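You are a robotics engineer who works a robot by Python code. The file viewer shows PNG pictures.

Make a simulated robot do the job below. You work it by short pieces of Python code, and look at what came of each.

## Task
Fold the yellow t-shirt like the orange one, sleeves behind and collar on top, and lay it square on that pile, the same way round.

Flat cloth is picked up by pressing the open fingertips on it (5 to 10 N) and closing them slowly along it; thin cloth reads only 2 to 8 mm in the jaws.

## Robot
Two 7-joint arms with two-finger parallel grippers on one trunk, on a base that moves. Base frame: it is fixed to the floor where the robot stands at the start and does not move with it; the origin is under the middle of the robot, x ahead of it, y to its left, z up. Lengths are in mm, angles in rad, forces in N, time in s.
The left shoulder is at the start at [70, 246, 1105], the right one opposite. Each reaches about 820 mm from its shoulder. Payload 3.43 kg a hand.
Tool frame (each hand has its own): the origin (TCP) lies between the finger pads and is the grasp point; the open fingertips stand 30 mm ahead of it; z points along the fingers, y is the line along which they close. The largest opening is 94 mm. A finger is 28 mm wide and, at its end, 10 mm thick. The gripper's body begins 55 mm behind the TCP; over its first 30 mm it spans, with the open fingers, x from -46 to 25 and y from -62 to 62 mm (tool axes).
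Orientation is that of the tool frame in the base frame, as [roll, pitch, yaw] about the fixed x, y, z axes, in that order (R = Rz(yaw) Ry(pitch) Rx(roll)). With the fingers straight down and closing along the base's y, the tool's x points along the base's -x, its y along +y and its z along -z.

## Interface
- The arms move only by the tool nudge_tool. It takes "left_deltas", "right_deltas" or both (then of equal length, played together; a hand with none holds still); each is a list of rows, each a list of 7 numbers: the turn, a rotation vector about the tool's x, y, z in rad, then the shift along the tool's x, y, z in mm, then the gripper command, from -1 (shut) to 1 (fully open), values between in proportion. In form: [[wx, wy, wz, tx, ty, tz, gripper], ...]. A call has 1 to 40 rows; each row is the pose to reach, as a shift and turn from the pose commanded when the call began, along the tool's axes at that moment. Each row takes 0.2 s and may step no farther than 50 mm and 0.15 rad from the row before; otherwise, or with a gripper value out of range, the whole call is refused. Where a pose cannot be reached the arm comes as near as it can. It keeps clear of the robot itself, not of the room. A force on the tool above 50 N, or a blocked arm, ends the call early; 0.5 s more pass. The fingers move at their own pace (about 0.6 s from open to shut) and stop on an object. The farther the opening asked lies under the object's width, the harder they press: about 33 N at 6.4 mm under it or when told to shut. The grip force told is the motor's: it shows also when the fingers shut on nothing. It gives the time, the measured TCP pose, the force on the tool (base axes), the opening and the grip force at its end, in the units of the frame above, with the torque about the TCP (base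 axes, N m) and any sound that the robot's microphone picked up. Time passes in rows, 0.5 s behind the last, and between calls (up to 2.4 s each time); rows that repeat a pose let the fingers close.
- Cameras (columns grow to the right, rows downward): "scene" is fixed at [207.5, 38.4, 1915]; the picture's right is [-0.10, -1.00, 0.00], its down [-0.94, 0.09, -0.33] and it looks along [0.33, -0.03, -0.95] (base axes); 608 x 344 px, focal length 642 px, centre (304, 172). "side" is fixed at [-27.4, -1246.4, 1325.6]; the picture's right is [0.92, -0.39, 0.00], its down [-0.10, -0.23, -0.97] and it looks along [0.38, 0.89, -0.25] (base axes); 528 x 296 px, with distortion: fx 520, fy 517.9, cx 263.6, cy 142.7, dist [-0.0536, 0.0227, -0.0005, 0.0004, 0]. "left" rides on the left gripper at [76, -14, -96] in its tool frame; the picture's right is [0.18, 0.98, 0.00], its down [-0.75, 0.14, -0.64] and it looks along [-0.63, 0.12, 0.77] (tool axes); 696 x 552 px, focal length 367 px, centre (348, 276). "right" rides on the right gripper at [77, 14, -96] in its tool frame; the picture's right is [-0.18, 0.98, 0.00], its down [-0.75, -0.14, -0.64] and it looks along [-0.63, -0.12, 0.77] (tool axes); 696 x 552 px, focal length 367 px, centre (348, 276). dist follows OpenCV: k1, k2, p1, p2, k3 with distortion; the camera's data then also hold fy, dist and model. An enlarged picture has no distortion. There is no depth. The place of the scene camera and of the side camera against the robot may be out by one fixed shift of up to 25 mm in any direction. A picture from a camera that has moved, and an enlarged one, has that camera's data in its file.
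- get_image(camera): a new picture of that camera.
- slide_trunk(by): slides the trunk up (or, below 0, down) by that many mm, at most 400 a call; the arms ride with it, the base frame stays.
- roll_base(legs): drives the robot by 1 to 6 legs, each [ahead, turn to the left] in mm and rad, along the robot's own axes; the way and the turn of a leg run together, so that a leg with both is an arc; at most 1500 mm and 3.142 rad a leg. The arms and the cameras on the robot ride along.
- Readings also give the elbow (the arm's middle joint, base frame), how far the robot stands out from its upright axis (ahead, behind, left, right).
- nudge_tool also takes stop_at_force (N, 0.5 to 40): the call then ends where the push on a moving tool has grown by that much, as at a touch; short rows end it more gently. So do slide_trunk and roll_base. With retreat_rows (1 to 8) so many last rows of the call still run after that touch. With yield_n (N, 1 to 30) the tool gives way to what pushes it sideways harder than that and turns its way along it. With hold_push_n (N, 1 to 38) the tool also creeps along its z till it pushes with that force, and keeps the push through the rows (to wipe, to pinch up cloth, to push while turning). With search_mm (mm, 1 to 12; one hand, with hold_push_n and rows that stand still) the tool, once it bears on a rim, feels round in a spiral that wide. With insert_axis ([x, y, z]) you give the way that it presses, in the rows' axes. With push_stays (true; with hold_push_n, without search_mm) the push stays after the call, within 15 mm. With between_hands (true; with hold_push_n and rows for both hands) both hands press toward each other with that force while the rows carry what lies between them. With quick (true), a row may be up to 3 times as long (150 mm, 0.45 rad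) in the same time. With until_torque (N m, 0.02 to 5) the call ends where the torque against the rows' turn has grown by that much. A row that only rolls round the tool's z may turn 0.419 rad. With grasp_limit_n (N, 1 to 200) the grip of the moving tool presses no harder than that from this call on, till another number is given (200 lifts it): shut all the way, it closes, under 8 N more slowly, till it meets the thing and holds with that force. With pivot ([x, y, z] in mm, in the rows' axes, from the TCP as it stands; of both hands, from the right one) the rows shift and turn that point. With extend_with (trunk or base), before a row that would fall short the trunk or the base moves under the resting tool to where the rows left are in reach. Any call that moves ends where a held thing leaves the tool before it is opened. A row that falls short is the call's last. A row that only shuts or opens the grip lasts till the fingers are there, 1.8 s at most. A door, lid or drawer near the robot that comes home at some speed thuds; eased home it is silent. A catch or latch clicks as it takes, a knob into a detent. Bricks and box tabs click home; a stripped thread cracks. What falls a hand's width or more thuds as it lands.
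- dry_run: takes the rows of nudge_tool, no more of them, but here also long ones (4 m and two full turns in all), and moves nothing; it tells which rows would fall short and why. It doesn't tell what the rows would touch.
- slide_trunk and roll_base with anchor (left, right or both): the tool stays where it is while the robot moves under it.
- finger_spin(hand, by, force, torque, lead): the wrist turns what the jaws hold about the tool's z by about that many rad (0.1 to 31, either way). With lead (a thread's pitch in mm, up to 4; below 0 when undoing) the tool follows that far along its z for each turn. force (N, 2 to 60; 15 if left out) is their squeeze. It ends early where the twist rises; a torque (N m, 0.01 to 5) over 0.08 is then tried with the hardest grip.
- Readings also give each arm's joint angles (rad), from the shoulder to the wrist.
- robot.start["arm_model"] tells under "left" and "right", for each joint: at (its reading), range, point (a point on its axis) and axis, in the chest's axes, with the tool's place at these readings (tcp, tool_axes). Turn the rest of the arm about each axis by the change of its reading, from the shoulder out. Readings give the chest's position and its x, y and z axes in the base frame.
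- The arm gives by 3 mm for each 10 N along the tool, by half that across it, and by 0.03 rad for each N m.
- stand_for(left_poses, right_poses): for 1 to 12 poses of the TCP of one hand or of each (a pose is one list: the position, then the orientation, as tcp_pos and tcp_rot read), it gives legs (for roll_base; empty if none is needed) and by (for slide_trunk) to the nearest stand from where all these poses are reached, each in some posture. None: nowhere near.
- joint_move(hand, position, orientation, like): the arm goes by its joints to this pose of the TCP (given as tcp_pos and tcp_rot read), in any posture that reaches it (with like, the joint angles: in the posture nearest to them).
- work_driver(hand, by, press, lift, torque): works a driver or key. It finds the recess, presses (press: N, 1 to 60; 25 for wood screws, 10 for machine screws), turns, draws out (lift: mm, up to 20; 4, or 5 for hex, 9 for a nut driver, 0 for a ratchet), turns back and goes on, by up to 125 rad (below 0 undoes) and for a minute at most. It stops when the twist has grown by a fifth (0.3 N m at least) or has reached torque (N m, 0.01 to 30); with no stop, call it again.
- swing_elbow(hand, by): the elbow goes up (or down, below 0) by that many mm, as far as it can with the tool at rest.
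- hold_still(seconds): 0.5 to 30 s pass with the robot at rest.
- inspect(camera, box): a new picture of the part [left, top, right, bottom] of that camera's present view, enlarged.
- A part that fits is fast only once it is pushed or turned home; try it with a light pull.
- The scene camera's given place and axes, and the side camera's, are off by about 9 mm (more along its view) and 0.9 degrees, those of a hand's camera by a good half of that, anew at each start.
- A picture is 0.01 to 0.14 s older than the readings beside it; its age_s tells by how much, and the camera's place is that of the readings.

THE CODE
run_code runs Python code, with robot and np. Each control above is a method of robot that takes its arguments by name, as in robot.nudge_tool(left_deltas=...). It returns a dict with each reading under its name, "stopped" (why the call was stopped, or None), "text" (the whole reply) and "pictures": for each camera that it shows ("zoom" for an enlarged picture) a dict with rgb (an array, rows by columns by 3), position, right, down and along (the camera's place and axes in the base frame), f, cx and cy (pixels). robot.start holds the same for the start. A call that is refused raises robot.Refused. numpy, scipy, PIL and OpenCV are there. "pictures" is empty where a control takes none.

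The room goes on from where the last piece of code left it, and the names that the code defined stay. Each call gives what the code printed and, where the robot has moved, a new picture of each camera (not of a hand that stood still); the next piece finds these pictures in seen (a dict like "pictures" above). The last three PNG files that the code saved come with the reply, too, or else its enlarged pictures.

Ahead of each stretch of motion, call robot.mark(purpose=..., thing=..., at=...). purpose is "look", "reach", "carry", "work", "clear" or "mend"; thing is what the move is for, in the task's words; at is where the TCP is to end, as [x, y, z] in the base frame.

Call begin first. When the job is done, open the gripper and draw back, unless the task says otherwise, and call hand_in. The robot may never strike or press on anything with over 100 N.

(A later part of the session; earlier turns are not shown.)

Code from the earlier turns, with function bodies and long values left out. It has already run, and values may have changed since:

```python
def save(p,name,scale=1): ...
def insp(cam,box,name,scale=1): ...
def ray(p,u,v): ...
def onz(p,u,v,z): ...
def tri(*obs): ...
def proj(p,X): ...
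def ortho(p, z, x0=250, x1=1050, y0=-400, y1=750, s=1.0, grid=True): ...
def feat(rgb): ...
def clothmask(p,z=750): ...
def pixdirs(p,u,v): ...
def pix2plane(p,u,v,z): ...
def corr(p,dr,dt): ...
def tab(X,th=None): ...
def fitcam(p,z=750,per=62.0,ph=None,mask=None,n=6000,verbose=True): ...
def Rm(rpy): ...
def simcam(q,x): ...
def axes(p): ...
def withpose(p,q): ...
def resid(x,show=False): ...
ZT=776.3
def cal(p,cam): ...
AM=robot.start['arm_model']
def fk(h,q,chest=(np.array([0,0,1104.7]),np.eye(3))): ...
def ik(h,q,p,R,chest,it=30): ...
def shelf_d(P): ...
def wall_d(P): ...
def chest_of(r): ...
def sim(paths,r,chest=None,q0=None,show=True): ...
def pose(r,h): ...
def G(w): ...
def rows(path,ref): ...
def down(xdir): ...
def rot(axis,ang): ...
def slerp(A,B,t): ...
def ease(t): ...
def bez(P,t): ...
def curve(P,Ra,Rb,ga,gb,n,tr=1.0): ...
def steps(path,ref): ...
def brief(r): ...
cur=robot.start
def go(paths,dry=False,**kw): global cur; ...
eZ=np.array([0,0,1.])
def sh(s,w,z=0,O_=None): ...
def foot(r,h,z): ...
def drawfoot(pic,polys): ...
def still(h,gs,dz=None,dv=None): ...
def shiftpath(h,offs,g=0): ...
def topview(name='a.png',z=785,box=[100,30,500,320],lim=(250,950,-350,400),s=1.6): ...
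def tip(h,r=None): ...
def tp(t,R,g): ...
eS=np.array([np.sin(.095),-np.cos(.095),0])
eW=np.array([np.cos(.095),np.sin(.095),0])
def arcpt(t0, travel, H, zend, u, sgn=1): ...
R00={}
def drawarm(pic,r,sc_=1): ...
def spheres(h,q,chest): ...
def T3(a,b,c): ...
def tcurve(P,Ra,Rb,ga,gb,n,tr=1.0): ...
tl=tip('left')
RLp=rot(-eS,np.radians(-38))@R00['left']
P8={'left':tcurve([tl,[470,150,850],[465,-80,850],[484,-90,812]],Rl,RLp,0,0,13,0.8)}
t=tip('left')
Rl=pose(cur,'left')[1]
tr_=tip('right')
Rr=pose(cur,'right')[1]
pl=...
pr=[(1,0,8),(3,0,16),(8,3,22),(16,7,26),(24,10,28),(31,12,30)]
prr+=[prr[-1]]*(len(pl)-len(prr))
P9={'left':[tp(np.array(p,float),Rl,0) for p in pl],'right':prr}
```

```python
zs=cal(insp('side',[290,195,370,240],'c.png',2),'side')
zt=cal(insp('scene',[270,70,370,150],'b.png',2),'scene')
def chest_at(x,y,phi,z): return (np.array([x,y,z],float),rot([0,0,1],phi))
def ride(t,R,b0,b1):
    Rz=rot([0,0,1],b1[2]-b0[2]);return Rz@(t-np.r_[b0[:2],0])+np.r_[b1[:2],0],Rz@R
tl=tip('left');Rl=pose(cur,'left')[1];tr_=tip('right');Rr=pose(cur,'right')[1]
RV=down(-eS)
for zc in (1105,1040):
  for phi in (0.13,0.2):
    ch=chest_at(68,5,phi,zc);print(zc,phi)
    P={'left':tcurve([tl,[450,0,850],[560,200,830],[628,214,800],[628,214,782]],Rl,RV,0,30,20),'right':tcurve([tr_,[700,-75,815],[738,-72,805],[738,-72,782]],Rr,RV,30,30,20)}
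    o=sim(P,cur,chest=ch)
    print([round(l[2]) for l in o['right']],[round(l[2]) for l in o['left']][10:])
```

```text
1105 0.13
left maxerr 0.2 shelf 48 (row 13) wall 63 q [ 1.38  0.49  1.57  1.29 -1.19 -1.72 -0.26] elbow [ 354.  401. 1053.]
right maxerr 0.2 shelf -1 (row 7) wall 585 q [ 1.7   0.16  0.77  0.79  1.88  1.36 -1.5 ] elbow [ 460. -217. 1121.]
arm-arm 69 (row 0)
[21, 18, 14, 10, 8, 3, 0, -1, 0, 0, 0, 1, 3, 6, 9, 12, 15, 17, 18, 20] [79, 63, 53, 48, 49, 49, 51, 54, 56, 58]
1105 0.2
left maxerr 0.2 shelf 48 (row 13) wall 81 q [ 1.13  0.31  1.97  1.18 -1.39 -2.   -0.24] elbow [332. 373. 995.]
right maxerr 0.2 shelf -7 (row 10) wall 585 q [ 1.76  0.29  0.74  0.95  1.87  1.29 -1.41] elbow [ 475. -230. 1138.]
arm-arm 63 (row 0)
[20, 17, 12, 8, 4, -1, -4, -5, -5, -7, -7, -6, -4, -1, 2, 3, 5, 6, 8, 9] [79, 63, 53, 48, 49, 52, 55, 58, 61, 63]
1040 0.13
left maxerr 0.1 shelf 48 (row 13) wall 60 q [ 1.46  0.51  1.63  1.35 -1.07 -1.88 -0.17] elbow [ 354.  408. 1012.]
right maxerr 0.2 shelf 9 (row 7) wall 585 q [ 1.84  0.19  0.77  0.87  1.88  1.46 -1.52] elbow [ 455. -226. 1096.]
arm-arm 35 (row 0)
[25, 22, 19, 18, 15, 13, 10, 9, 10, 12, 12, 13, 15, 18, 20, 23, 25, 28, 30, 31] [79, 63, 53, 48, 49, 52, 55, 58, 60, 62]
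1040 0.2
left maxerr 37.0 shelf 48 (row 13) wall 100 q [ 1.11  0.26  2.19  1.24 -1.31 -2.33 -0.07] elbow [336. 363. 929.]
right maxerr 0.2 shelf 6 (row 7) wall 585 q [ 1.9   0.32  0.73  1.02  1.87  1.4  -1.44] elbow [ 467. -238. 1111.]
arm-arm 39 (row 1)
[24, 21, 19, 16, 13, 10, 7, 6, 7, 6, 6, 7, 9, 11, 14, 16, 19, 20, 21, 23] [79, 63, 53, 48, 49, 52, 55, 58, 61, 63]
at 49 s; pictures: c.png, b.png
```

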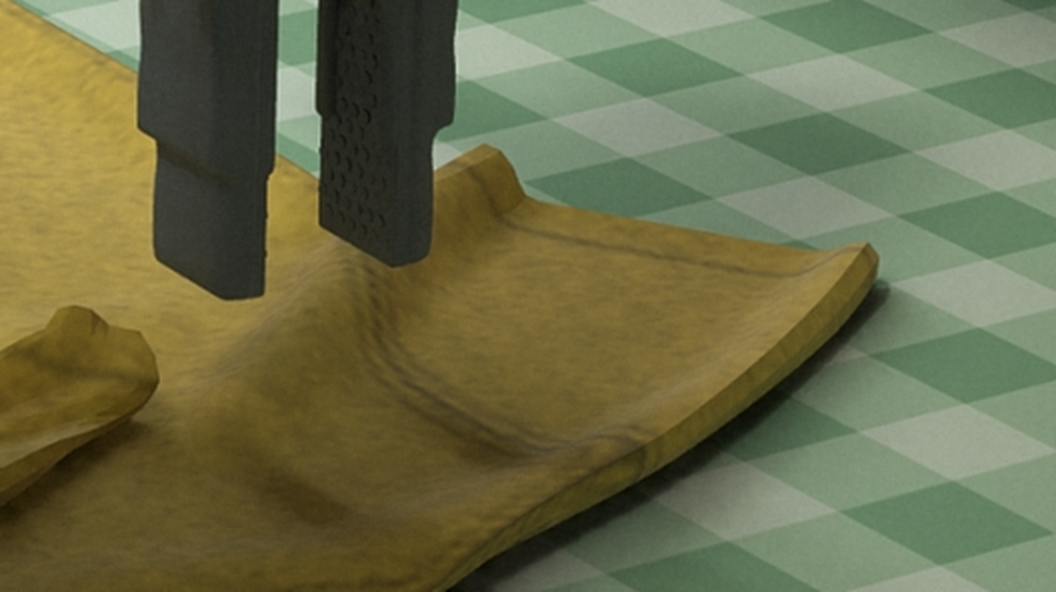

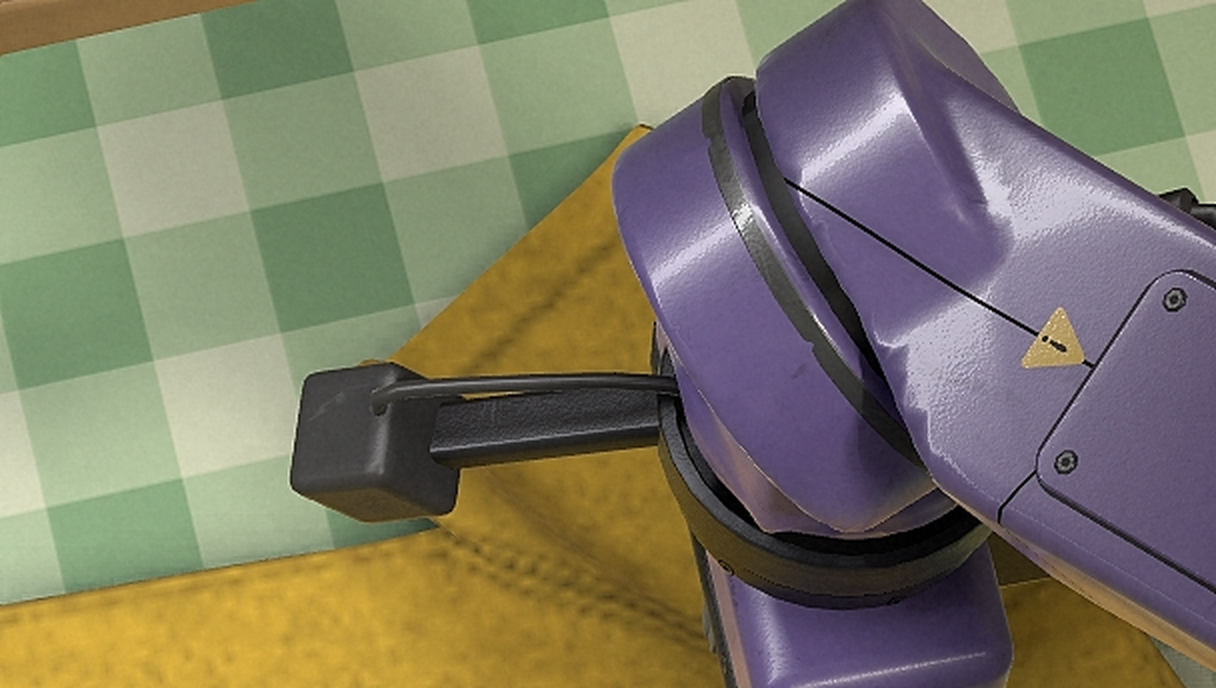

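```python
print('far cuff corner',tri((zt,640/2,126/2),(zs,866/2,243/2)),'inner',tri((zt,368/2,359/2),(zs,486/2,145/2)))
def swing(h,q,dz,chest):
    q=np.array(q,float);p,R,pts,axs=fk(h,q,chest);zt_=pts[3][2]+dz;rg=np.array(AM[h]['range'])
    for _ in range(200):
        p0,R0_,pts,axs=fk(h,q,chest)
        if abs(pts[3][2]-zt_)<2: break
        J=np.vstack([np.cross(axs,p0-pts).T,200*axs.T]);nv=np.linalg.svd(J)[2][-1]
        g=np.cross(axs[:3],pts[3]-pts[:3])[:,2]@nv[:3]
        q,_e=ik(h,q+nv*np.sign(g*(zt_-pts[3][2]))*0.015,p,R,chest)
    return q
def farfold(tL,tR,travL,travR,n=16,amax=70):
    P={}
    for h,t0,trav,H in (('left',tL,travL,36),('right',tR,travR,95)):
        P[h]=[tp(arcpt(t0,trav,H,ZT+48,u,-1),rot(-eS,-np.radians(amax)*min(1,u*1.1)**0.75)@RV,0) for u in np.linspace(0,1,n+1)[1:]]
    return P
for zc,dz in ((1105,-110),(1105,-160),(1030,-60),(1030,-110)):
    ch0=chest_at(0,0,0,zc);q0={h:ik(h,cur[h+'_joint angles'],*pose(cur,h),ch0)[0] for h in ('left','right')}
    q0['right']=swing('right',q0['right'],dz,ch0)
    ch=chest_at(68,5,0.14,zc);print('---',zc,dz,q0['right'].round(2))
    P={'left':tcurve([tl,[450,0,850],[560,200,830],[628,214,800],[628,214,782]],Rl,RV,0,30,20),'right':tcurve([tr_,[700,-75,815],[738,-72,805],[738,-72,782]],Rr,RV,30,30,20)}
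    o=sim(P,cur,chest=ch,q0=q0)
    o2=sim(farfold(np.array([615,213,782.]),np.array([725,-73,782.]),80,290),cur,chest=ch,q0={h:o[h][-1][0] for h in o})
    print([round(l[2]) for l in o2['right']])
```

```text
far cuff corner (array([765.5, -74.9, 787.4]), [0.4, 0.4]) inner (array([709.5,  -8. , 795.6]), [1.6, 1.6])
--- 1105 -110 [ 1.38  0.3   1.67  1.08  0.81  1.84 -1.47]
left maxerr 0.2 shelf 48 (row 13) wall 63 q [ 1.35  0.47  1.6   1.28 -1.2  -1.74 -0.26] elbow [ 351.  399. 1047.]
right maxerr 0.2 shelf 30 (row 3) wall 585 q [ 1.34  0.31  1.69  0.81  0.84  1.76 -1.56] elbow [ 456. -249. 1045.]
arm-arm 42 (row 0)
left maxerr 0.1 shelf 57 (row 0) wall -6 q [ 1.49  0.78  0.9   2.29 -2.83 -1.76  1.02] elbow [ 296.  474. 1069.]
right maxerr 74.8 shelf 18 (row 2) wall 517 q [ 1.74 -0.29  0.4   2.38 -0.65  2.8   0.34] elbow [ 430.  -97. 1124.]
arm-arm 88 (row 11)
[42, 28, 18, 23, 46, 80, 93, 114, 125, 148, 151, 125, 118, 125, 134, 133]
--- 1105 -160 [ 1.17  0.24  2.06  1.08  0.33  2.1  -1.67]
left maxerr 0.2 shelf 48 (row 13) wall 63 q [ 1.35  0.47  1.6   1.28 -1.2  -1.74 -0.26] elbow [ 351.  399. 1047.]
right maxerr 0.2 shelf 31 (row 1) wall 585 q [ 1.17  0.25  2.13  0.81  0.34  1.96 -1.72] elbow [ 446. -237. 1007.]
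arm-arm 22 (row 0)
left maxerr 0.1 shelf 57 (row 0) wall -6 q [ 1.49  0.78  0.9   2.29 -2.83 -1.76  1.02] elbow [ 296.  474. 1069.]
right maxerr 74.8 shelf 18 (row 2) wall 517 q [ 1.74 -0.29  0.4   2.38 -0.65  2.8   0.34] elbow [ 431.  -97. 1124.]
arm-arm 88 (row 11)
[45, 30, 18, 23, 46, 80, 93, 114, 125, 148, 178, 137, 117, 124, 134, 133]
--- 1030 -60 [ 1.74  0.3   1.29  1.11  1.29  1.73 -1.42]
left maxerr 0.1 shelf 48 (row 13) wall 61 q [ 1.46  0.49  1.65  1.33 -1.05 -1.92 -0.16] elbow [ 352.  406. 1004.]
right maxerr 0.2 shelf 27 (row 3) wall 585 q [ 1.67  0.33  1.26  0.9   1.31  1.69 -1.51] elbow [ 461. -256. 1048.]
arm-arm 24 (row 0)
left maxerr 0.1 shelf 57 (row 0) wall -14 q [ 1.21  0.98  1.4   2.45 -2.78 -1.73  0.63] elbow [242. 504. 959.]
right maxerr 100.2 shelf 18 (row 2) wall 486 q [ 1.98 -0.38  0.62  2.39 -0.14  2.63  0.49] elbow [ 402.  -72. 1113.]
arm-arm 62 (row 12)
[39, 25, 18, 23, 46, 80, 93, 114, 119, 131, 155, 167, 156, 160, 166, 158]
--- 1030 -110 [ 1.53  0.32  1.66  1.11  0.85  1.98 -1.52]
left maxerr 0.1 shelf 48 (row 13) wall 61 q [ 1.46  0.49  1.65  1.33 -1.05 -1.92 -0.16] elbow [ 352.  406. 1004.]
right maxerr 0.2 shelf 31 (row 1) wall 585 q [ 1.48  0.35  1.66  0.9   0.85  1.9  -1.59] elbow [ 460. -260. 1007.]
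arm-arm 18 (row 0)
left maxerr 0.1 shelf 57 (row 0) wall -14 q [ 1.21  0.98  1.4   2.45 -2.78 -1.73  0.63] elbow [242. 504. 959.]
right maxerr 100.2 shelf 18 (row 2) wall 486 q [ 1.96 -0.38  0.61  2.39 -0.21  2.68  0.43] elbow [ 404.  -72. 1108.]
arm-arm 62 (row 12)
[45, 30, 18, 23, 46, 80, 93, 114, 119, 131, 155, 151, 141, 146, 155, 156]
at 49 s; pictures: none, as the robot has not moved
```

```python
print([onz(zs,u/2,v/2,786).round() for u,v in ((875,262),(780,365),(655,460),(520,540))])
def lean(az,l,roll=0,camfront=True):
    # fingers point down and toward azimuth az by the lean l; closing axis level and across az
    u=np.array([np.cos(az),np.sin(az),0]);R=down(u if camfront else -u)
    R=rot(np.cross(u,eZ),l)@R
    return rot(u,roll)@R
az0=np.radians(38)
u0=np.array([np.cos(az0),np.sin(az0),0]);n0=np.array([-u0[1],u0[0],0])
RRf=lean(az0,np.radians(35),np.radians(5));print(RRf.round(2))
cornerF=np.array([767,-75,0.])
gRf=cornerF-u0*5+n0*8
gLf=np.array([651,241,0.])-eW*24+eS*24
P10={'left':tcurve([tl,[455,-100,860],[540,190,850],gLf+eZ*815,gLf+eZ*800],Rl,RV,0,30,16,0.85),
     'right':tcurve([tr_,[660,-88,822],gRf+eZ*828,gRf+eZ*812],Rr,RRf,30,32,16,0.9)}
o=go(P10,dry=True);print([round(l[2]) for l in o['right']],[round(l[2]) for l in o['left']])
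def farfold(tL,tR,eL_,eR_,RL0,n=18,amax=68):
    P={'left':[],'right':[]}
    for u in np.linspace(0,1,n+1)[1:]:
        a=np.pi*u;k=(1-np.cos(a))/2
        P['left'].append(tp(tL+(eL_-tL)*np.array([k,k,u])+eZ*30*np.sin(a),rot(-eS,-np.radians(amax)*min(1,u*1.05)**0.85)@RL0,0))
        P['right'].append(tp(tR+(eR_-tR)*np.array([k,k,u])+eZ*105*np.sin(a),lean(az0+np.radians(108)*ease(u),np.radians(35+25*np.sin(a)**0.7+5*u),np.radians(5)*(1-u)),0))
    return P
o2=sim(farfold(gLf-eW*14+eZ*782,gRf+n0*14+eZ*790,np.array([535,206,822.]),np.array([448,-100,815.]),RV),cur,q0={h:o[h][-1][0] for h in o})
print([round(l[2]) for l in o2['right']],[round(l[3]) for l in o2['left']])
```

```text
[array([763., -82., 786.]), array([ 712., -124.,  786.]), array([ 661., -157.,  786.]), array([ 616., -180.,  786.])]
[[ 0.68  0.61  0.41]
 [ 0.46 -0.79  0.41]
 [ 0.57 -0.09 -0.82]]
[(np.float64(49.9), 0.061), (np.float64(13.9), 0.102)]
left maxerr 0.1 shelf 25 (row 11) wall 101 q [ 1.52  0.51  1.38  1.07 -1.02 -1.62 -0.43] elbow [ 336.  363. 1089.]
right maxerr 0.2 shelf 23 (row 4) wall 592 q [ 1.53  0.13  1.06  0.58  2.13  0.83 -0.67] elbow [ 360. -259. 1082.]
arm-arm 61 (row 1)
every row is in reach
[30, 28, 25, 24, 23, 23, 25, 29, 33, 39, 44, 50, 55, 60, 63, 64] [190, 180, 170, 162, 158, 153, 118, 84, 54, 34, 27, 25, 28, 33, 36, 38]
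left maxerr 0.1 shelf 52 (row 0) wall 13 q [ 1.6   0.89  0.84  2.2  -2.81 -1.6   1.  ] elbow [ 270.  457. 1094.]
right maxerr 0.1 shelf 60 (row 8) wall 659 q [ 1.54  0.6   1.26  1.41  1.77  1.71 -2.44] elbow [ 325. -387. 1092.]
arm-arm 219 (row 0)
[85, 82, 79, 76, 72, 68, 65, 61, 60, 65, 67, 70, 74, 79, 85, 92, 98, 101] [108, 93, 80, 69, 58, 49, 41, 34, 28, 23, 19, 16, 14, 13, 13, 14, 36, 37]
at 49 s; pictures: scene, side
```

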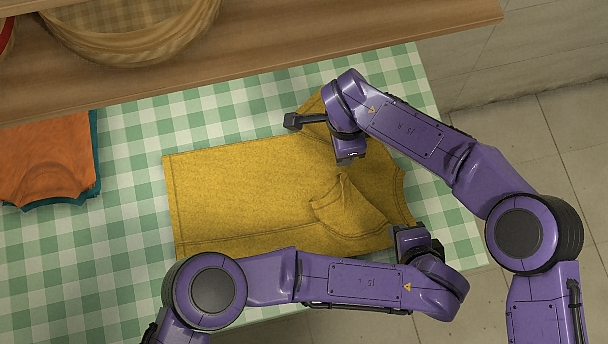

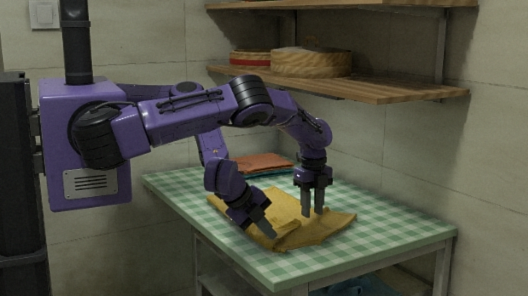

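```python
P10={'left':tcurve([tl,[455,-100,860],[540,190,845],gLf+eZ*812,gLf+eZ*800],Rl,RV,0,30,19,0.85),
     'right':tcurve([tr_,[660,-88,820],gRf+eZ*826,gRf+eZ*812],Rr,RRf,30,32,19,0.9)}
robot.mark(purpose='reach',thing='yellow t-shirt (far hem corner and far sleeve)',at=list(map(float,gRf+eZ*790-30*RRf[:,2])))
go(P10)
def footv(r,h,dz):
    p,R=pose(r,h);w=r[h+'_grip_width']/2
    return [np.array([[14,sg*w,30],[-14,sg*w,30],[-14,sg*(w+10),30],[14,sg*(w+10),30]])@R.T+p-eZ*dz for sg in (-1,1)]
ims=[]
for h,dz in (('left',18),('right',22)):
    p=cal(robot.inspect(camera=h,box=[180,60,520,330])['pictures']['zoom'],h);ims.append(drawfoot(p,footv(cur,h,dz)))
save(np.hstack(ims),'a.png');topview('b.png');insp('side',[290,195,370,240],'c.png',2);
```

```text
stopped: None t 53.1
left tip [629.4 215.3 800.3] F [-0.4, -0.3, 0.6] w 30.0 gf 0.1 elbow [336.0, 363.0, 1089.0] q [1.534, 0.513, 1.363, 1.075, -1.004, -1.623, -0.431]
   shelf 38 wall 139
right tip [758.4 -72.1 812.3] F [1.3, 0.5, -0.4] w 30.3 gf 0.0 elbow [360.0, -260.0, 1079.0] q [1.531, 0.136, 1.077, 0.578, 2.107, 0.843, -0.665]
   shelf 64 wall 663
at 53 s; pictures: scene, right, left, side, a.png, b.png, c.png
```

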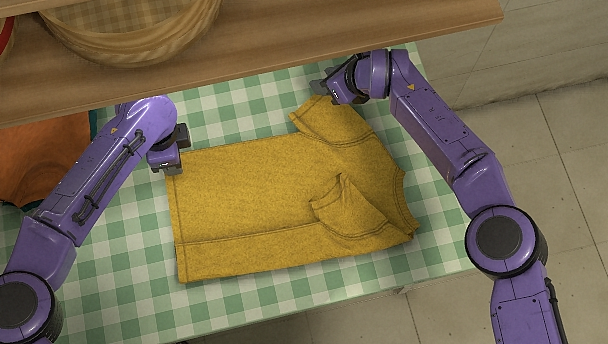

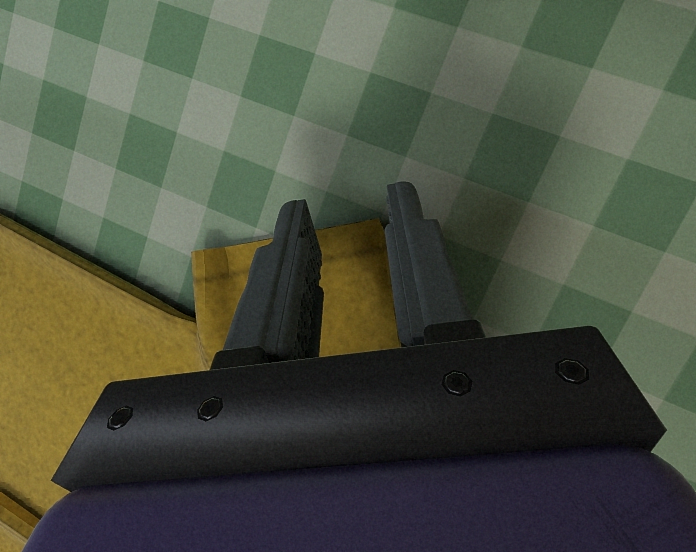

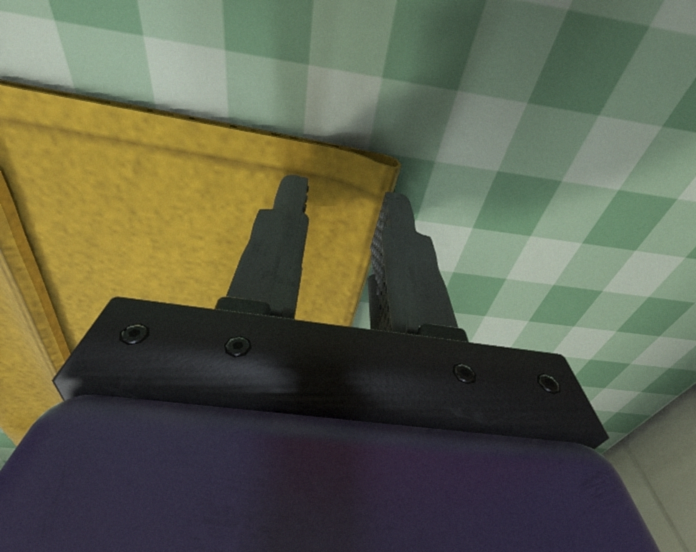

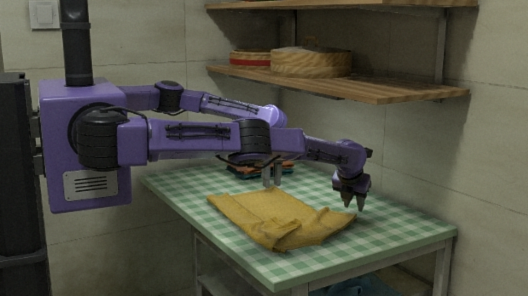

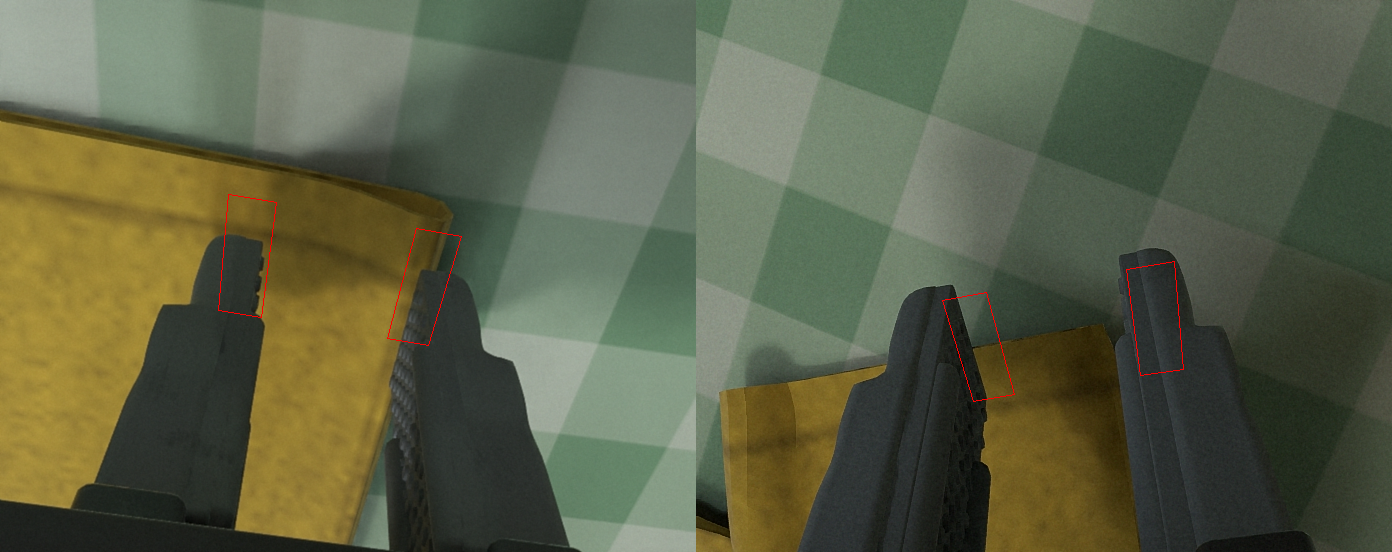

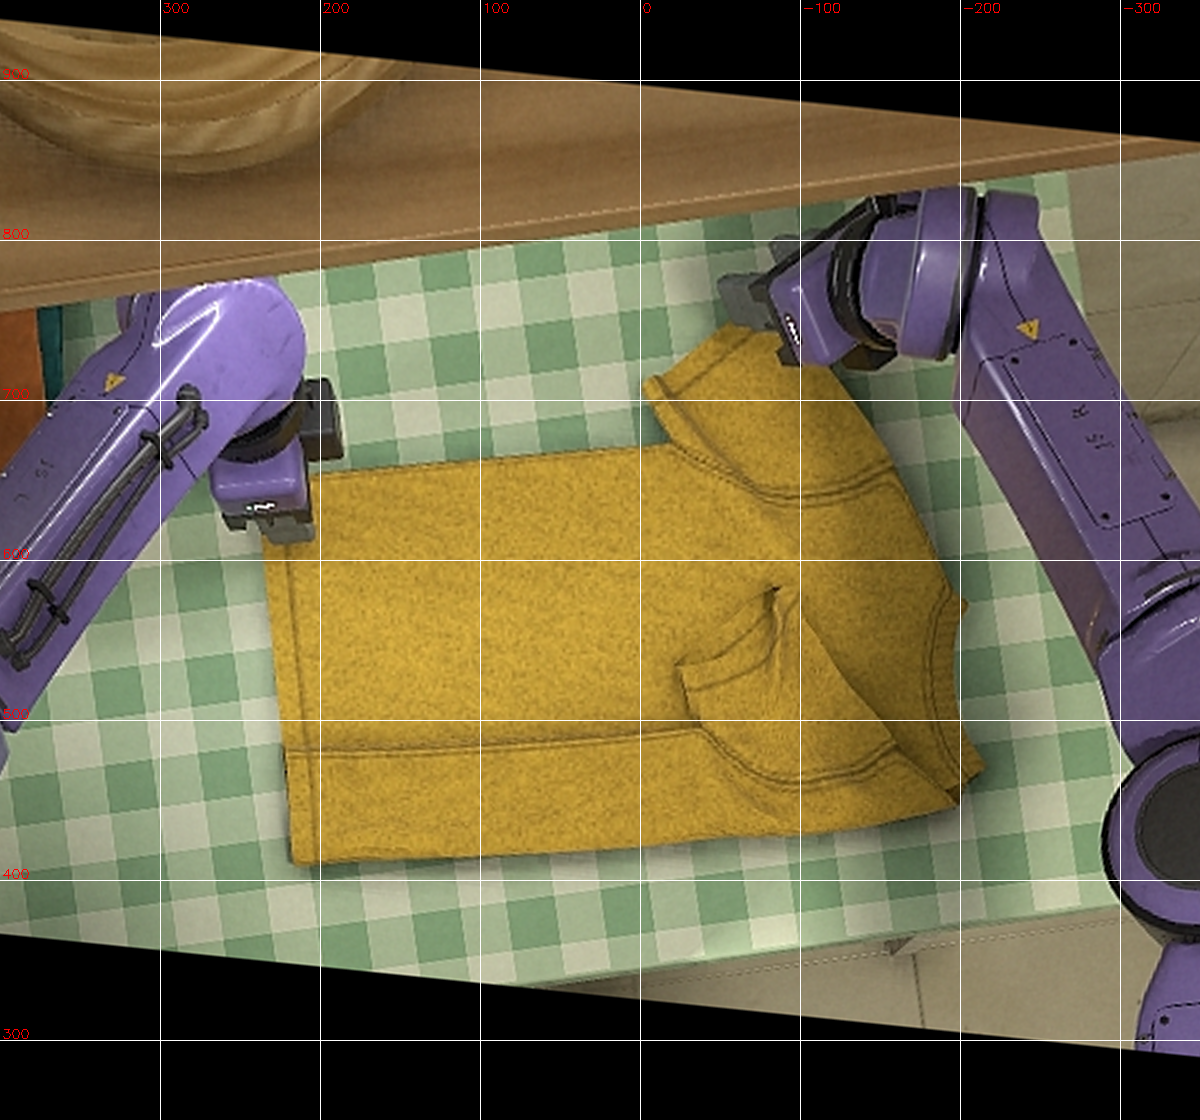

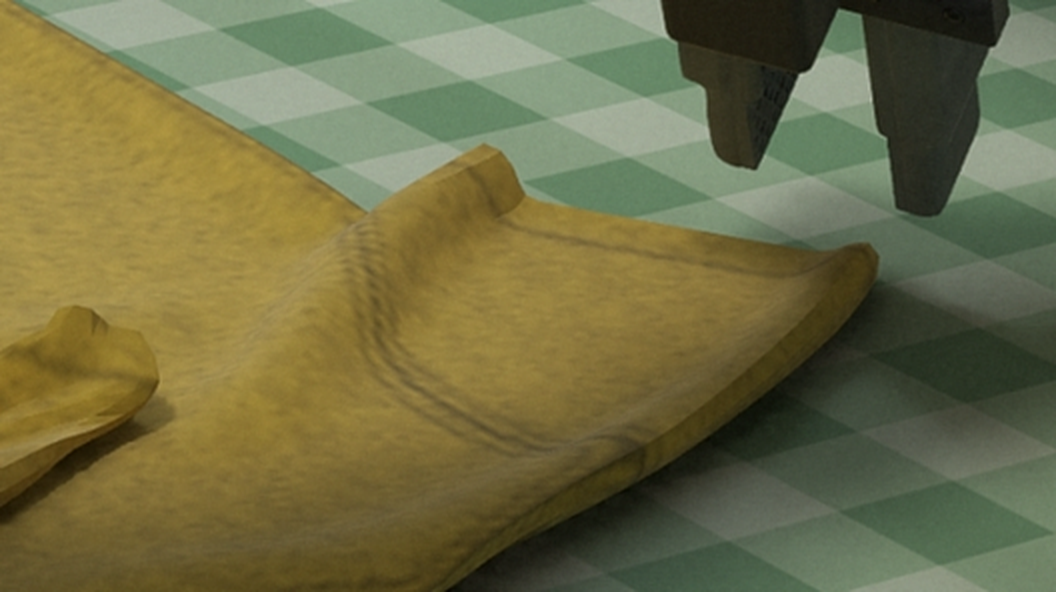

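```python
tl,tr_=tip('left'),tip('right')
RLf=rot(-eS,np.radians(4))@RV;print(RLf.round(2))
aL=np.r_[(tl+eW*8.5+eS*-3)[:2],784.0];aR=np.r_[(tr_-u0*6-n0*1)[:2],790.5]
go({'left':tcurve([tl,aL+eZ*10,aL],pose(cur,'left')[1],RLf,30,30,4),'right':tcurve([tr_,aR+eZ*12,aR],pose(cur,'right')[1],RRf,32,32,4)})
def closerows(h,w0,ws,inward,k=0.5):
    p,R=pose(cur,h);d=inward-eZ*(inward@eZ);d=d/np.linalg.norm(d)
    return [(p+d*(w0-w)*k,R,w) for w in ws]
ws=[30,30,30,30,26.5,23,19.5,16,12.5,9,5.5,0,0,0]
go({'left':closerows('left',30,ws,-eW,0.4),'right':closerows('right',32,[32]*4+ws[4:],n0,0.4)},hold_push_n=6)
insp('left',[220,100,460,300],'a.png');insp('right',[230,120,470,320],'b.png');insp('side',[290,195,370,240],'c.png',2);
```

```text
[[-0.09  0.99 -0.07]
 [ 1.    0.09 -0.01]
 [ 0.   -0.07 -1.  ]]
stopped: None t 54.4
left tip [637.9 219.1 783.7] F [0.6, -0.2, 0.5] w 30.0 gf 0.1 elbow [345.0, 336.0, 1076.0] q [1.489, 0.414, 1.368, 0.869, -0.935, -1.677, -0.52]
   shelf 48 wall 167
right tip [754.4 -76.4 790.5] F [1.8, 0.3, -0.5] w 30.3 gf 0.0 elbow [358.0, -265.0, 1070.0] q [1.497, 0.155, 1.082, 0.602, 2.103, 0.789, -0.658]
   shelf 86 wall 667
stopped: None t 57.7
left tip [625.6 217.2 781.8] F [3.0, 0.3, 5.3] w 2.4 gf 33.3 elbow [341.0, 349.0, 1079.0] q [1.499, 0.463, 1.347, 0.969, -0.948, -1.648, -0.489]
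   shelf 53 wall 153
right tip [750.5 -65.7 789.6] F [2.8, -3.3, 7.9] w 2.7 gf 14.8 elbow [359.0, -262.0, 1070.0] q [1.499, 0.145, 1.075, 0.621, 2.091, 0.766, -0.609]
   shelf 87 wall 656
at 58 s; pictures: scene, right, left, side, a.png, b.png, c.png
```

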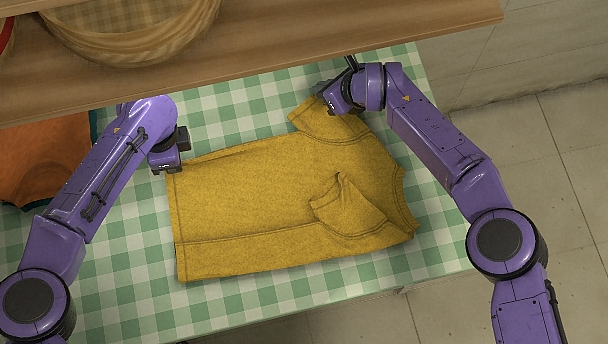

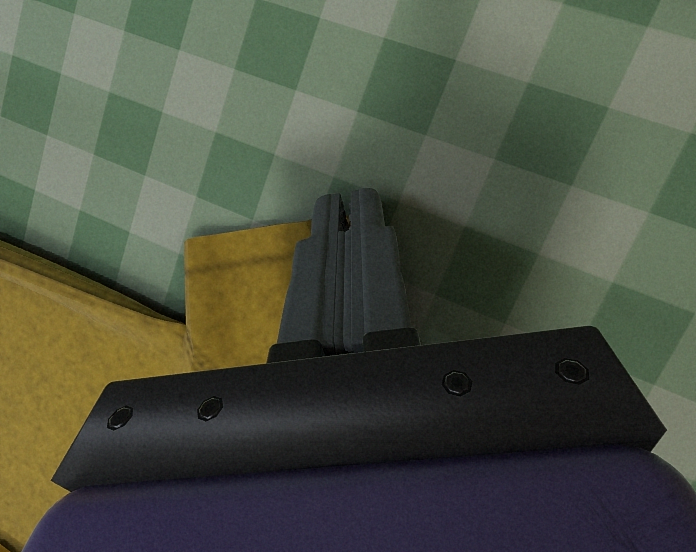

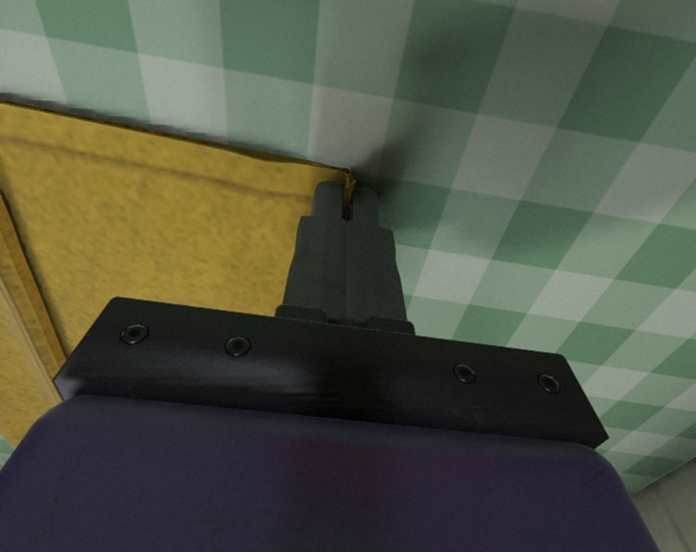

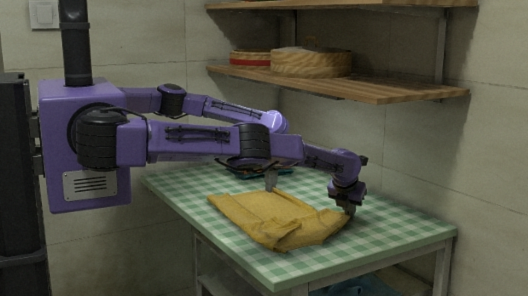

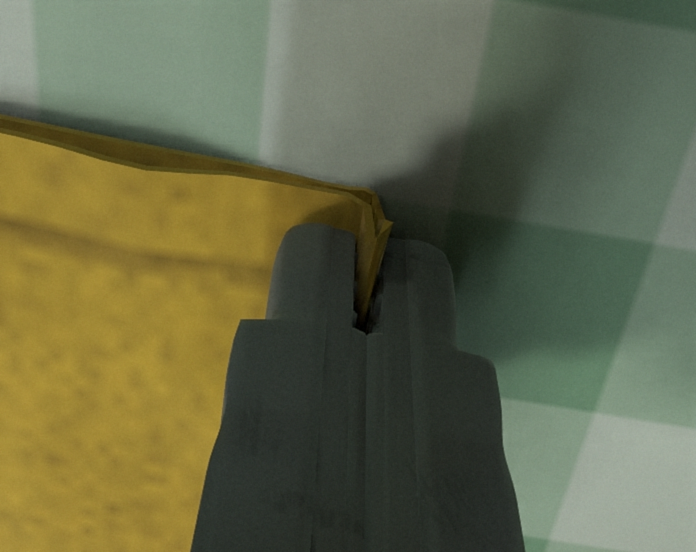

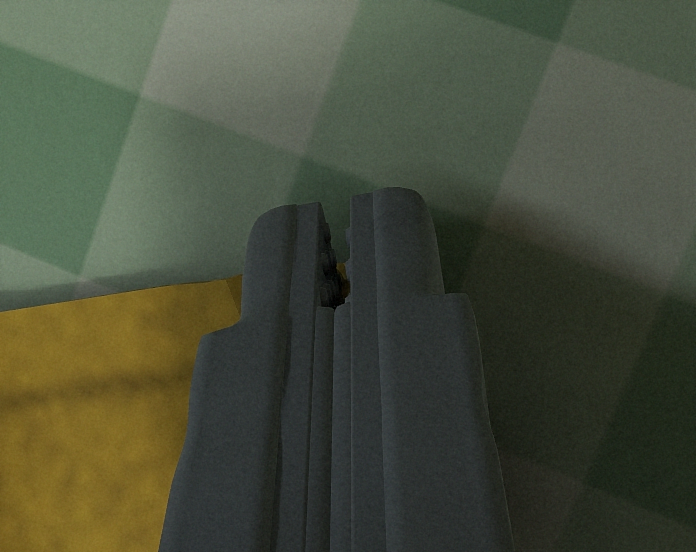

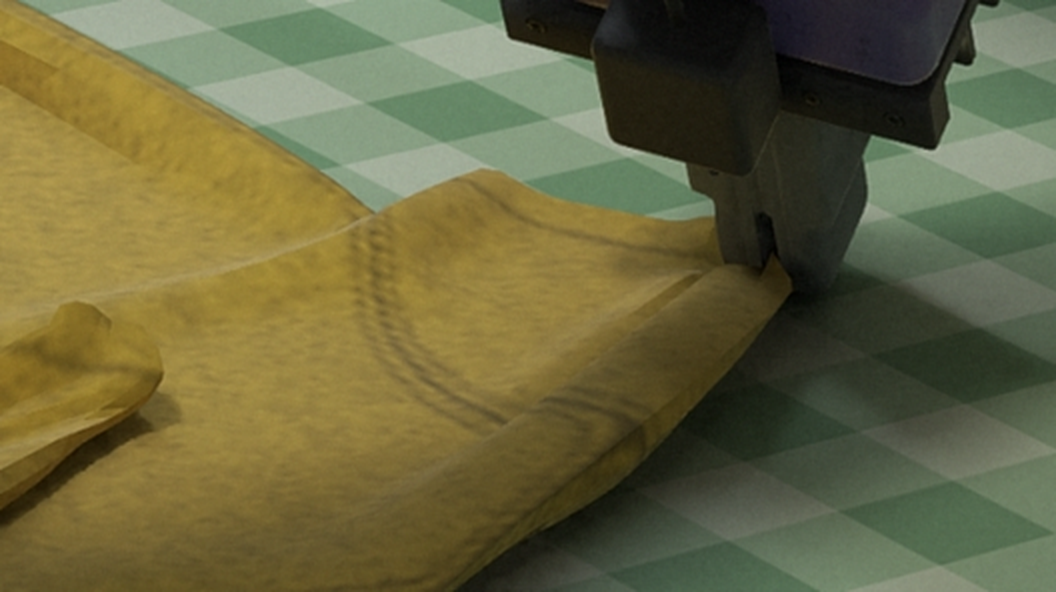

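```python
tl,tr_=tip('left'),tip('right');RL0=pose(cur,'left')[1]
eL=np.array([536,208.5,806.]);eR=np.array([462,-92,817.])
def farfold(tL,tR,eL_,eR_,RL0,n=20,amax=58):
    P={'left':[],'right':[]}
    for u in np.linspace(0,1,n+1)[1:]:
        a=np.pi*u;k=(1-np.cos(a))/2
        P['left'].append(tp(tL+(eL_-tL)*np.array([k,k,u])+eZ*42*np.sin(a),rot(-eS,-np.radians(amax)*u)@RL0,0))
        P['right'].append(tp(tR+(eR_-tR)*np.array([k,k,u])+eZ*118*np.sin(a),lean(az0+np.radians(108)*ease(u),np.radians(35+22*np.sin(a)+5*u),np.radians(5)*(1-u)),0))
    return P
FF=farfold(tl,tr_,eL,eR,RL0)
o=go(FF,dry=True);print([round(l[2]) for l in o['right']],[round(l[3]) for l in o['left']],[round(l[2]) for l in o['left']])
print([round(np.linalg.norm((a[0]+30*a[1][:,2])-(b[0]+30*b[1][:,2]))) for a,b in zip(FF['left'],FF['right'])])
```

```text
[(np.float64(8.6), 0.051), (np.float64(20.1), 0.118)]
left maxerr 0.0 shelf 34 (row 3) wall 15 q [ 1.47  1.    1.11  2.19 -2.58 -1.42  0.63] elbow [ 246.  475. 1074.]
right maxerr 0.1 shelf 39 (row 9) wall 653 q [ 1.57  0.54  1.22  1.32  1.81  1.73 -2.47] elbow [ 332. -371. 1094.]
arm-arm 224 (row 0)
every row is in reach
[75, 67, 60, 56, 51, 46, 43, 41, 39, 39, 39, 40, 43, 46, 51, 58, 65, 74, 83, 93] [139, 126, 113, 101, 90, 79, 69, 60, 52, 44, 37, 31, 26, 22, 19, 16, 15, 15, 15, 16] [47, 40, 35, 34, 34, 37, 43, 53, 66, 81, 97, 114, 131, 149, 159, 170, 180, 191, 202, 212]
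[309, 309, 309, 308, 307, 307, 306, 305, 305, 305, 305, 306, 306, 307, 308, 309, 309, 310, 310, 310]
at 58 s; pictures: scene, side
```

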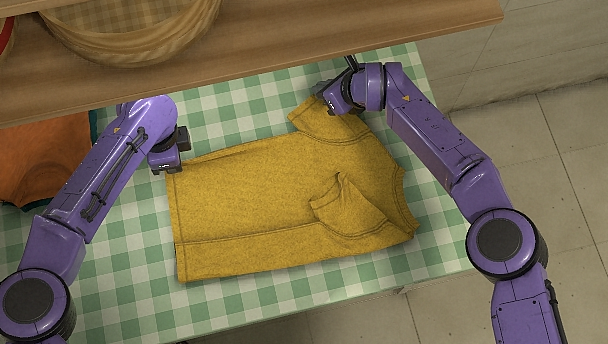

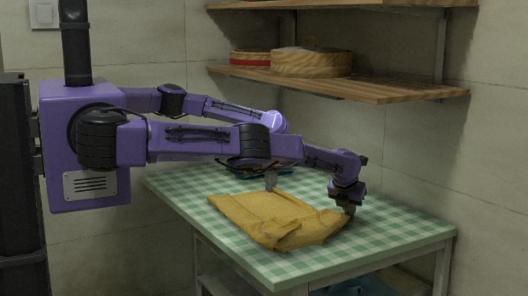

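```python
eR=np.array([462,-105,817.])
FF=farfold(tl,tr_,eL,eR,RL0,amax=48)
o=sim(FF,cur);print([round(l[3]) for l in o['left']])
robot.mark(purpose='work',thing='yellow t-shirt (fold the far side and sleeve in)',at=list(map(float,FF['right'][-1][0])))
go({h:FF[h][:12] for h in FF})
topview('b.png');insp('side',[190,160,400,270],'c.png',2);
```

```text
left maxerr 0.0 shelf 30 (row 5) wall 17 q [ 1.54  1.    1.14  2.16 -2.31 -1.35  0.46] elbow [ 248.  474. 1088.]
right maxerr 0.1 shelf 39 (row 9) wall 663 q [ 1.57  0.57  1.22  1.33  1.8   1.74 -2.5 ] elbow [ 328. -378. 1095.]
arm-arm 224 (row 0)
[141, 129, 118, 107, 96, 86, 76, 67, 59, 51, 44, 38, 33, 28, 24, 21, 19, 18, 17, 17]
stopped: None t 60.8
left tip [567.1 212.4 833.5] F [0.2, -0.4, 0.4] w 2.4 gf 32.7 elbow [271.0, 457.0, 1118.0] q [1.686, 0.904, 1.234, 1.897, -1.623, -1.339, 0.026]
   shelf 91 wall 38
right tip [561.5 -89.1 914.6] F [0.7, -1.0, -1.3] w 2.7 gf 15.4 elbow [313.0, -405.0, 1083.0] q [1.492, 0.679, 1.466, 1.187, 2.171, 1.545, -2.009]
   shelf 45 wall 705
at 61 s; pictures: scene, right, left, side, b.png, c.png
```

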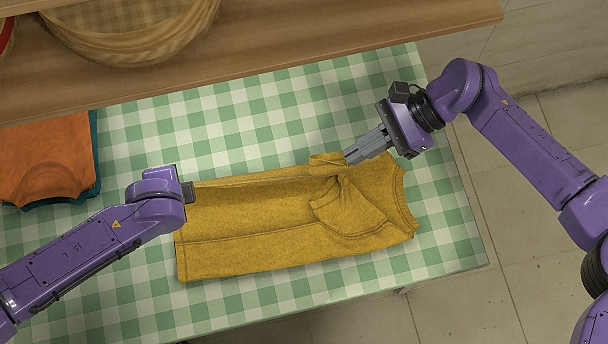

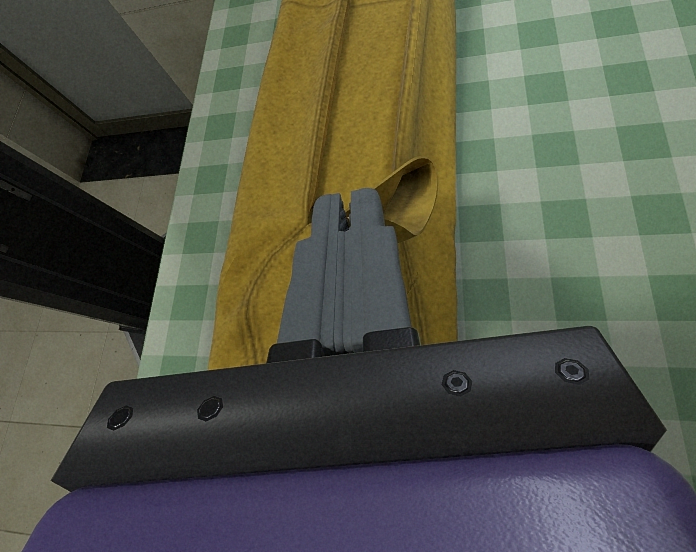

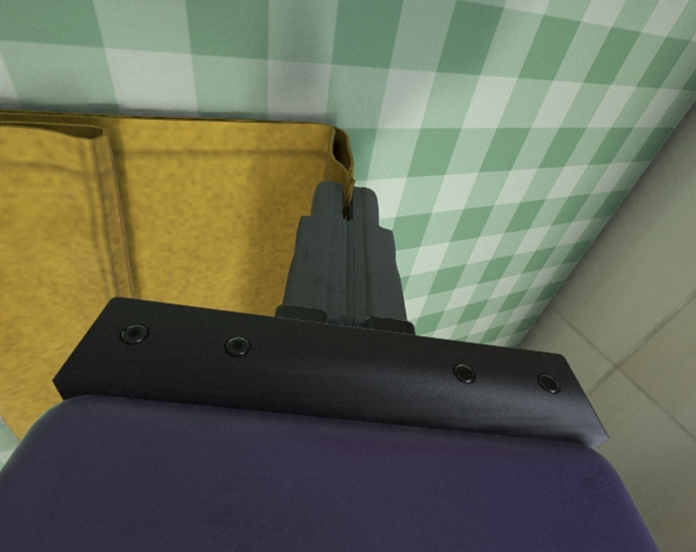

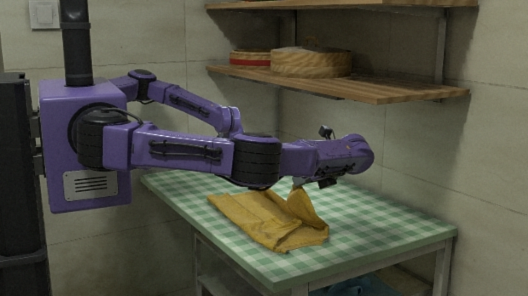

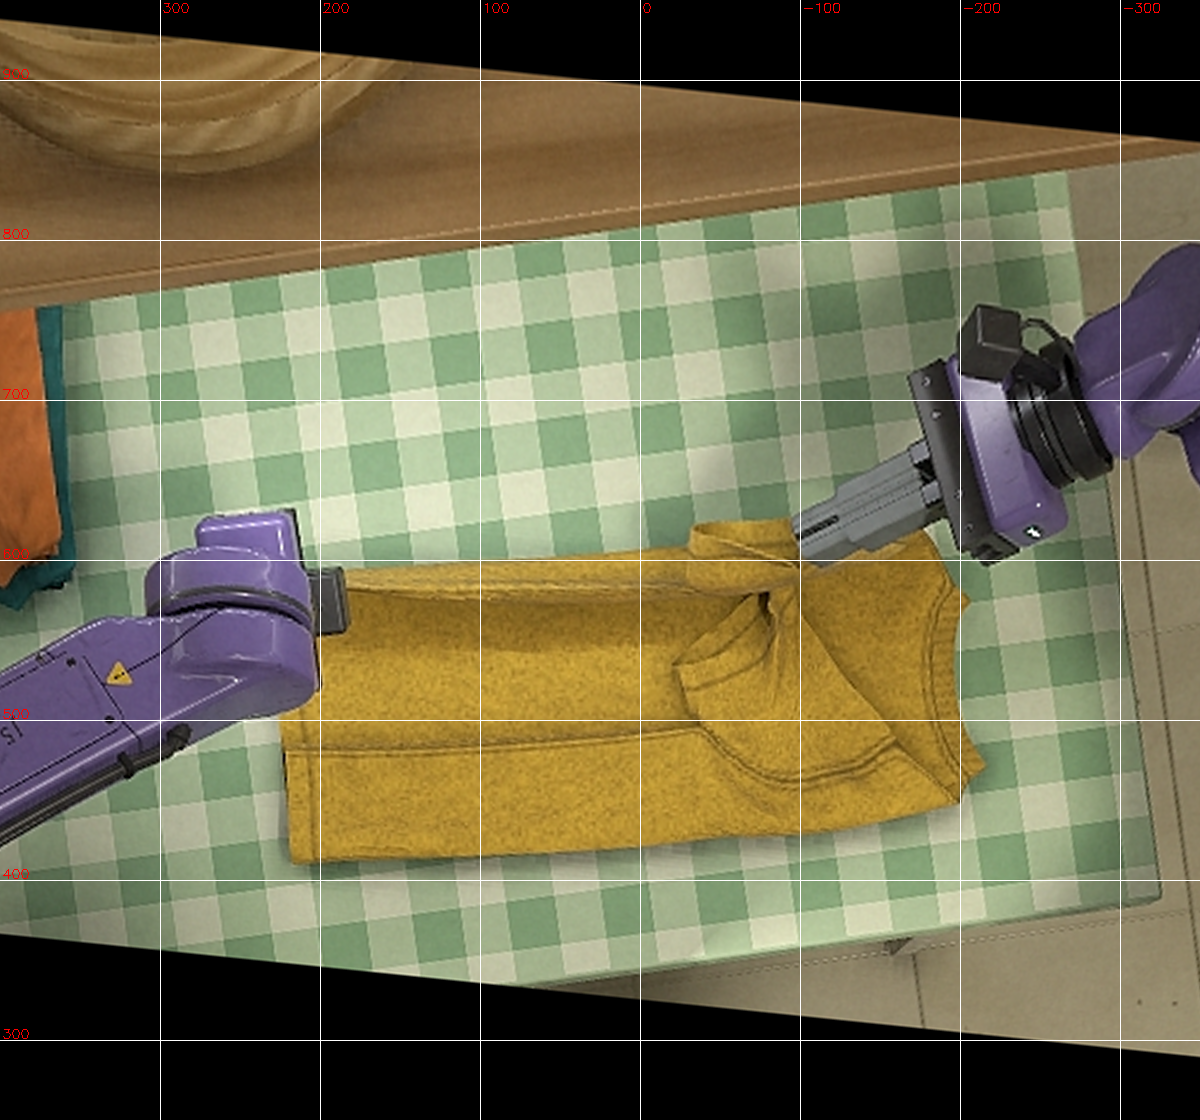

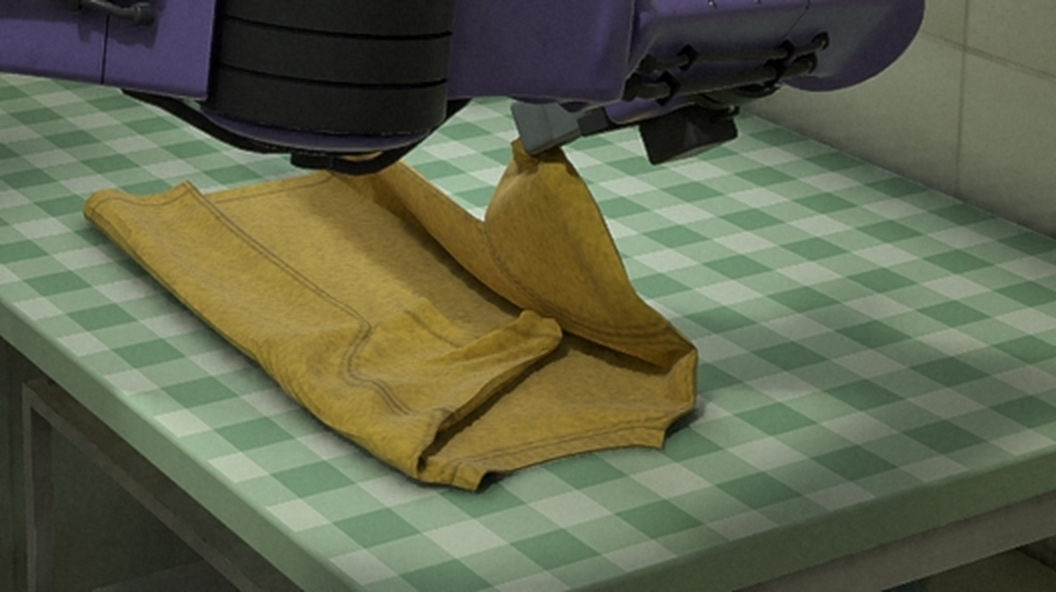

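```python
cur=robot.swing_elbow(hand='left',by=110);brief(cur)
rest={h:FF[h][12:] for h in FF}
o=go(rest,dry=True)
if min(l[3] for l in o['left'])>20:
    go(rest)
    topview('b.png');insp('side',[190,160,400,270],'c.png',2);
```

```text
stopped: None t 62.9
left tip [566.8 212.8 833.3] F [0.7, 0.2, 0.6] w 2.4 gf 32.6 elbow [284.0, 403.0, 1225.0] q [2.187, 0.628, 0.611, 1.899, -1.506, -0.881, 0.023]
   shelf 91 wall 92
right tip [561.6 -88.9 914.4] F [0.8, -0.7, -2.0] w 2.7 gf 15.2 elbow [313.0, -405.0, 1085.0] q [1.511, 0.677, 1.44, 1.187, 2.194, 1.539, -2.014]
   shelf 44 wall 705
[(np.float64(8.1), 0.051), (np.float64(18.8), 0.118)]
left maxerr 0.0 shelf 107 (row 0) wall 78 q [ 2.07  0.69  0.56  2.17 -2.31 -1.11  0.79] elbow [ 287.  418. 1194.]
right maxerr 0.0 shelf 43 (row 0) wall 666 q [ 1.57  0.57  1.22  1.34  1.8   1.74 -2.49] elbow [ 329. -379. 1095.]
arm-arm 238 (row 7)
every row is in reach
stopped: None t 65.2
left tip [536.  208.6 806. ] F [0.0, 0.3, 0.2] w 2.4 gf 33.2 elbow [287.0, 417.0, 1194.0] q [2.072, 0.686, 0.559, 2.169, -2.318, -1.114, 0.798]
   shelf 194 wall 78
right tip [ 461.6 -106.3  817. ] F [-0.8, -1.1, 0.0] w 2.7 gf 15.2 elbow [328.0, -380.0, 1094.0] q [1.571, 0.572, 1.223, 1.34, 1.796, 1.752, -2.501]
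   shelf 93 wall 666
at 65 s; pictures: scene, right, left, side, b.png, c.png
```

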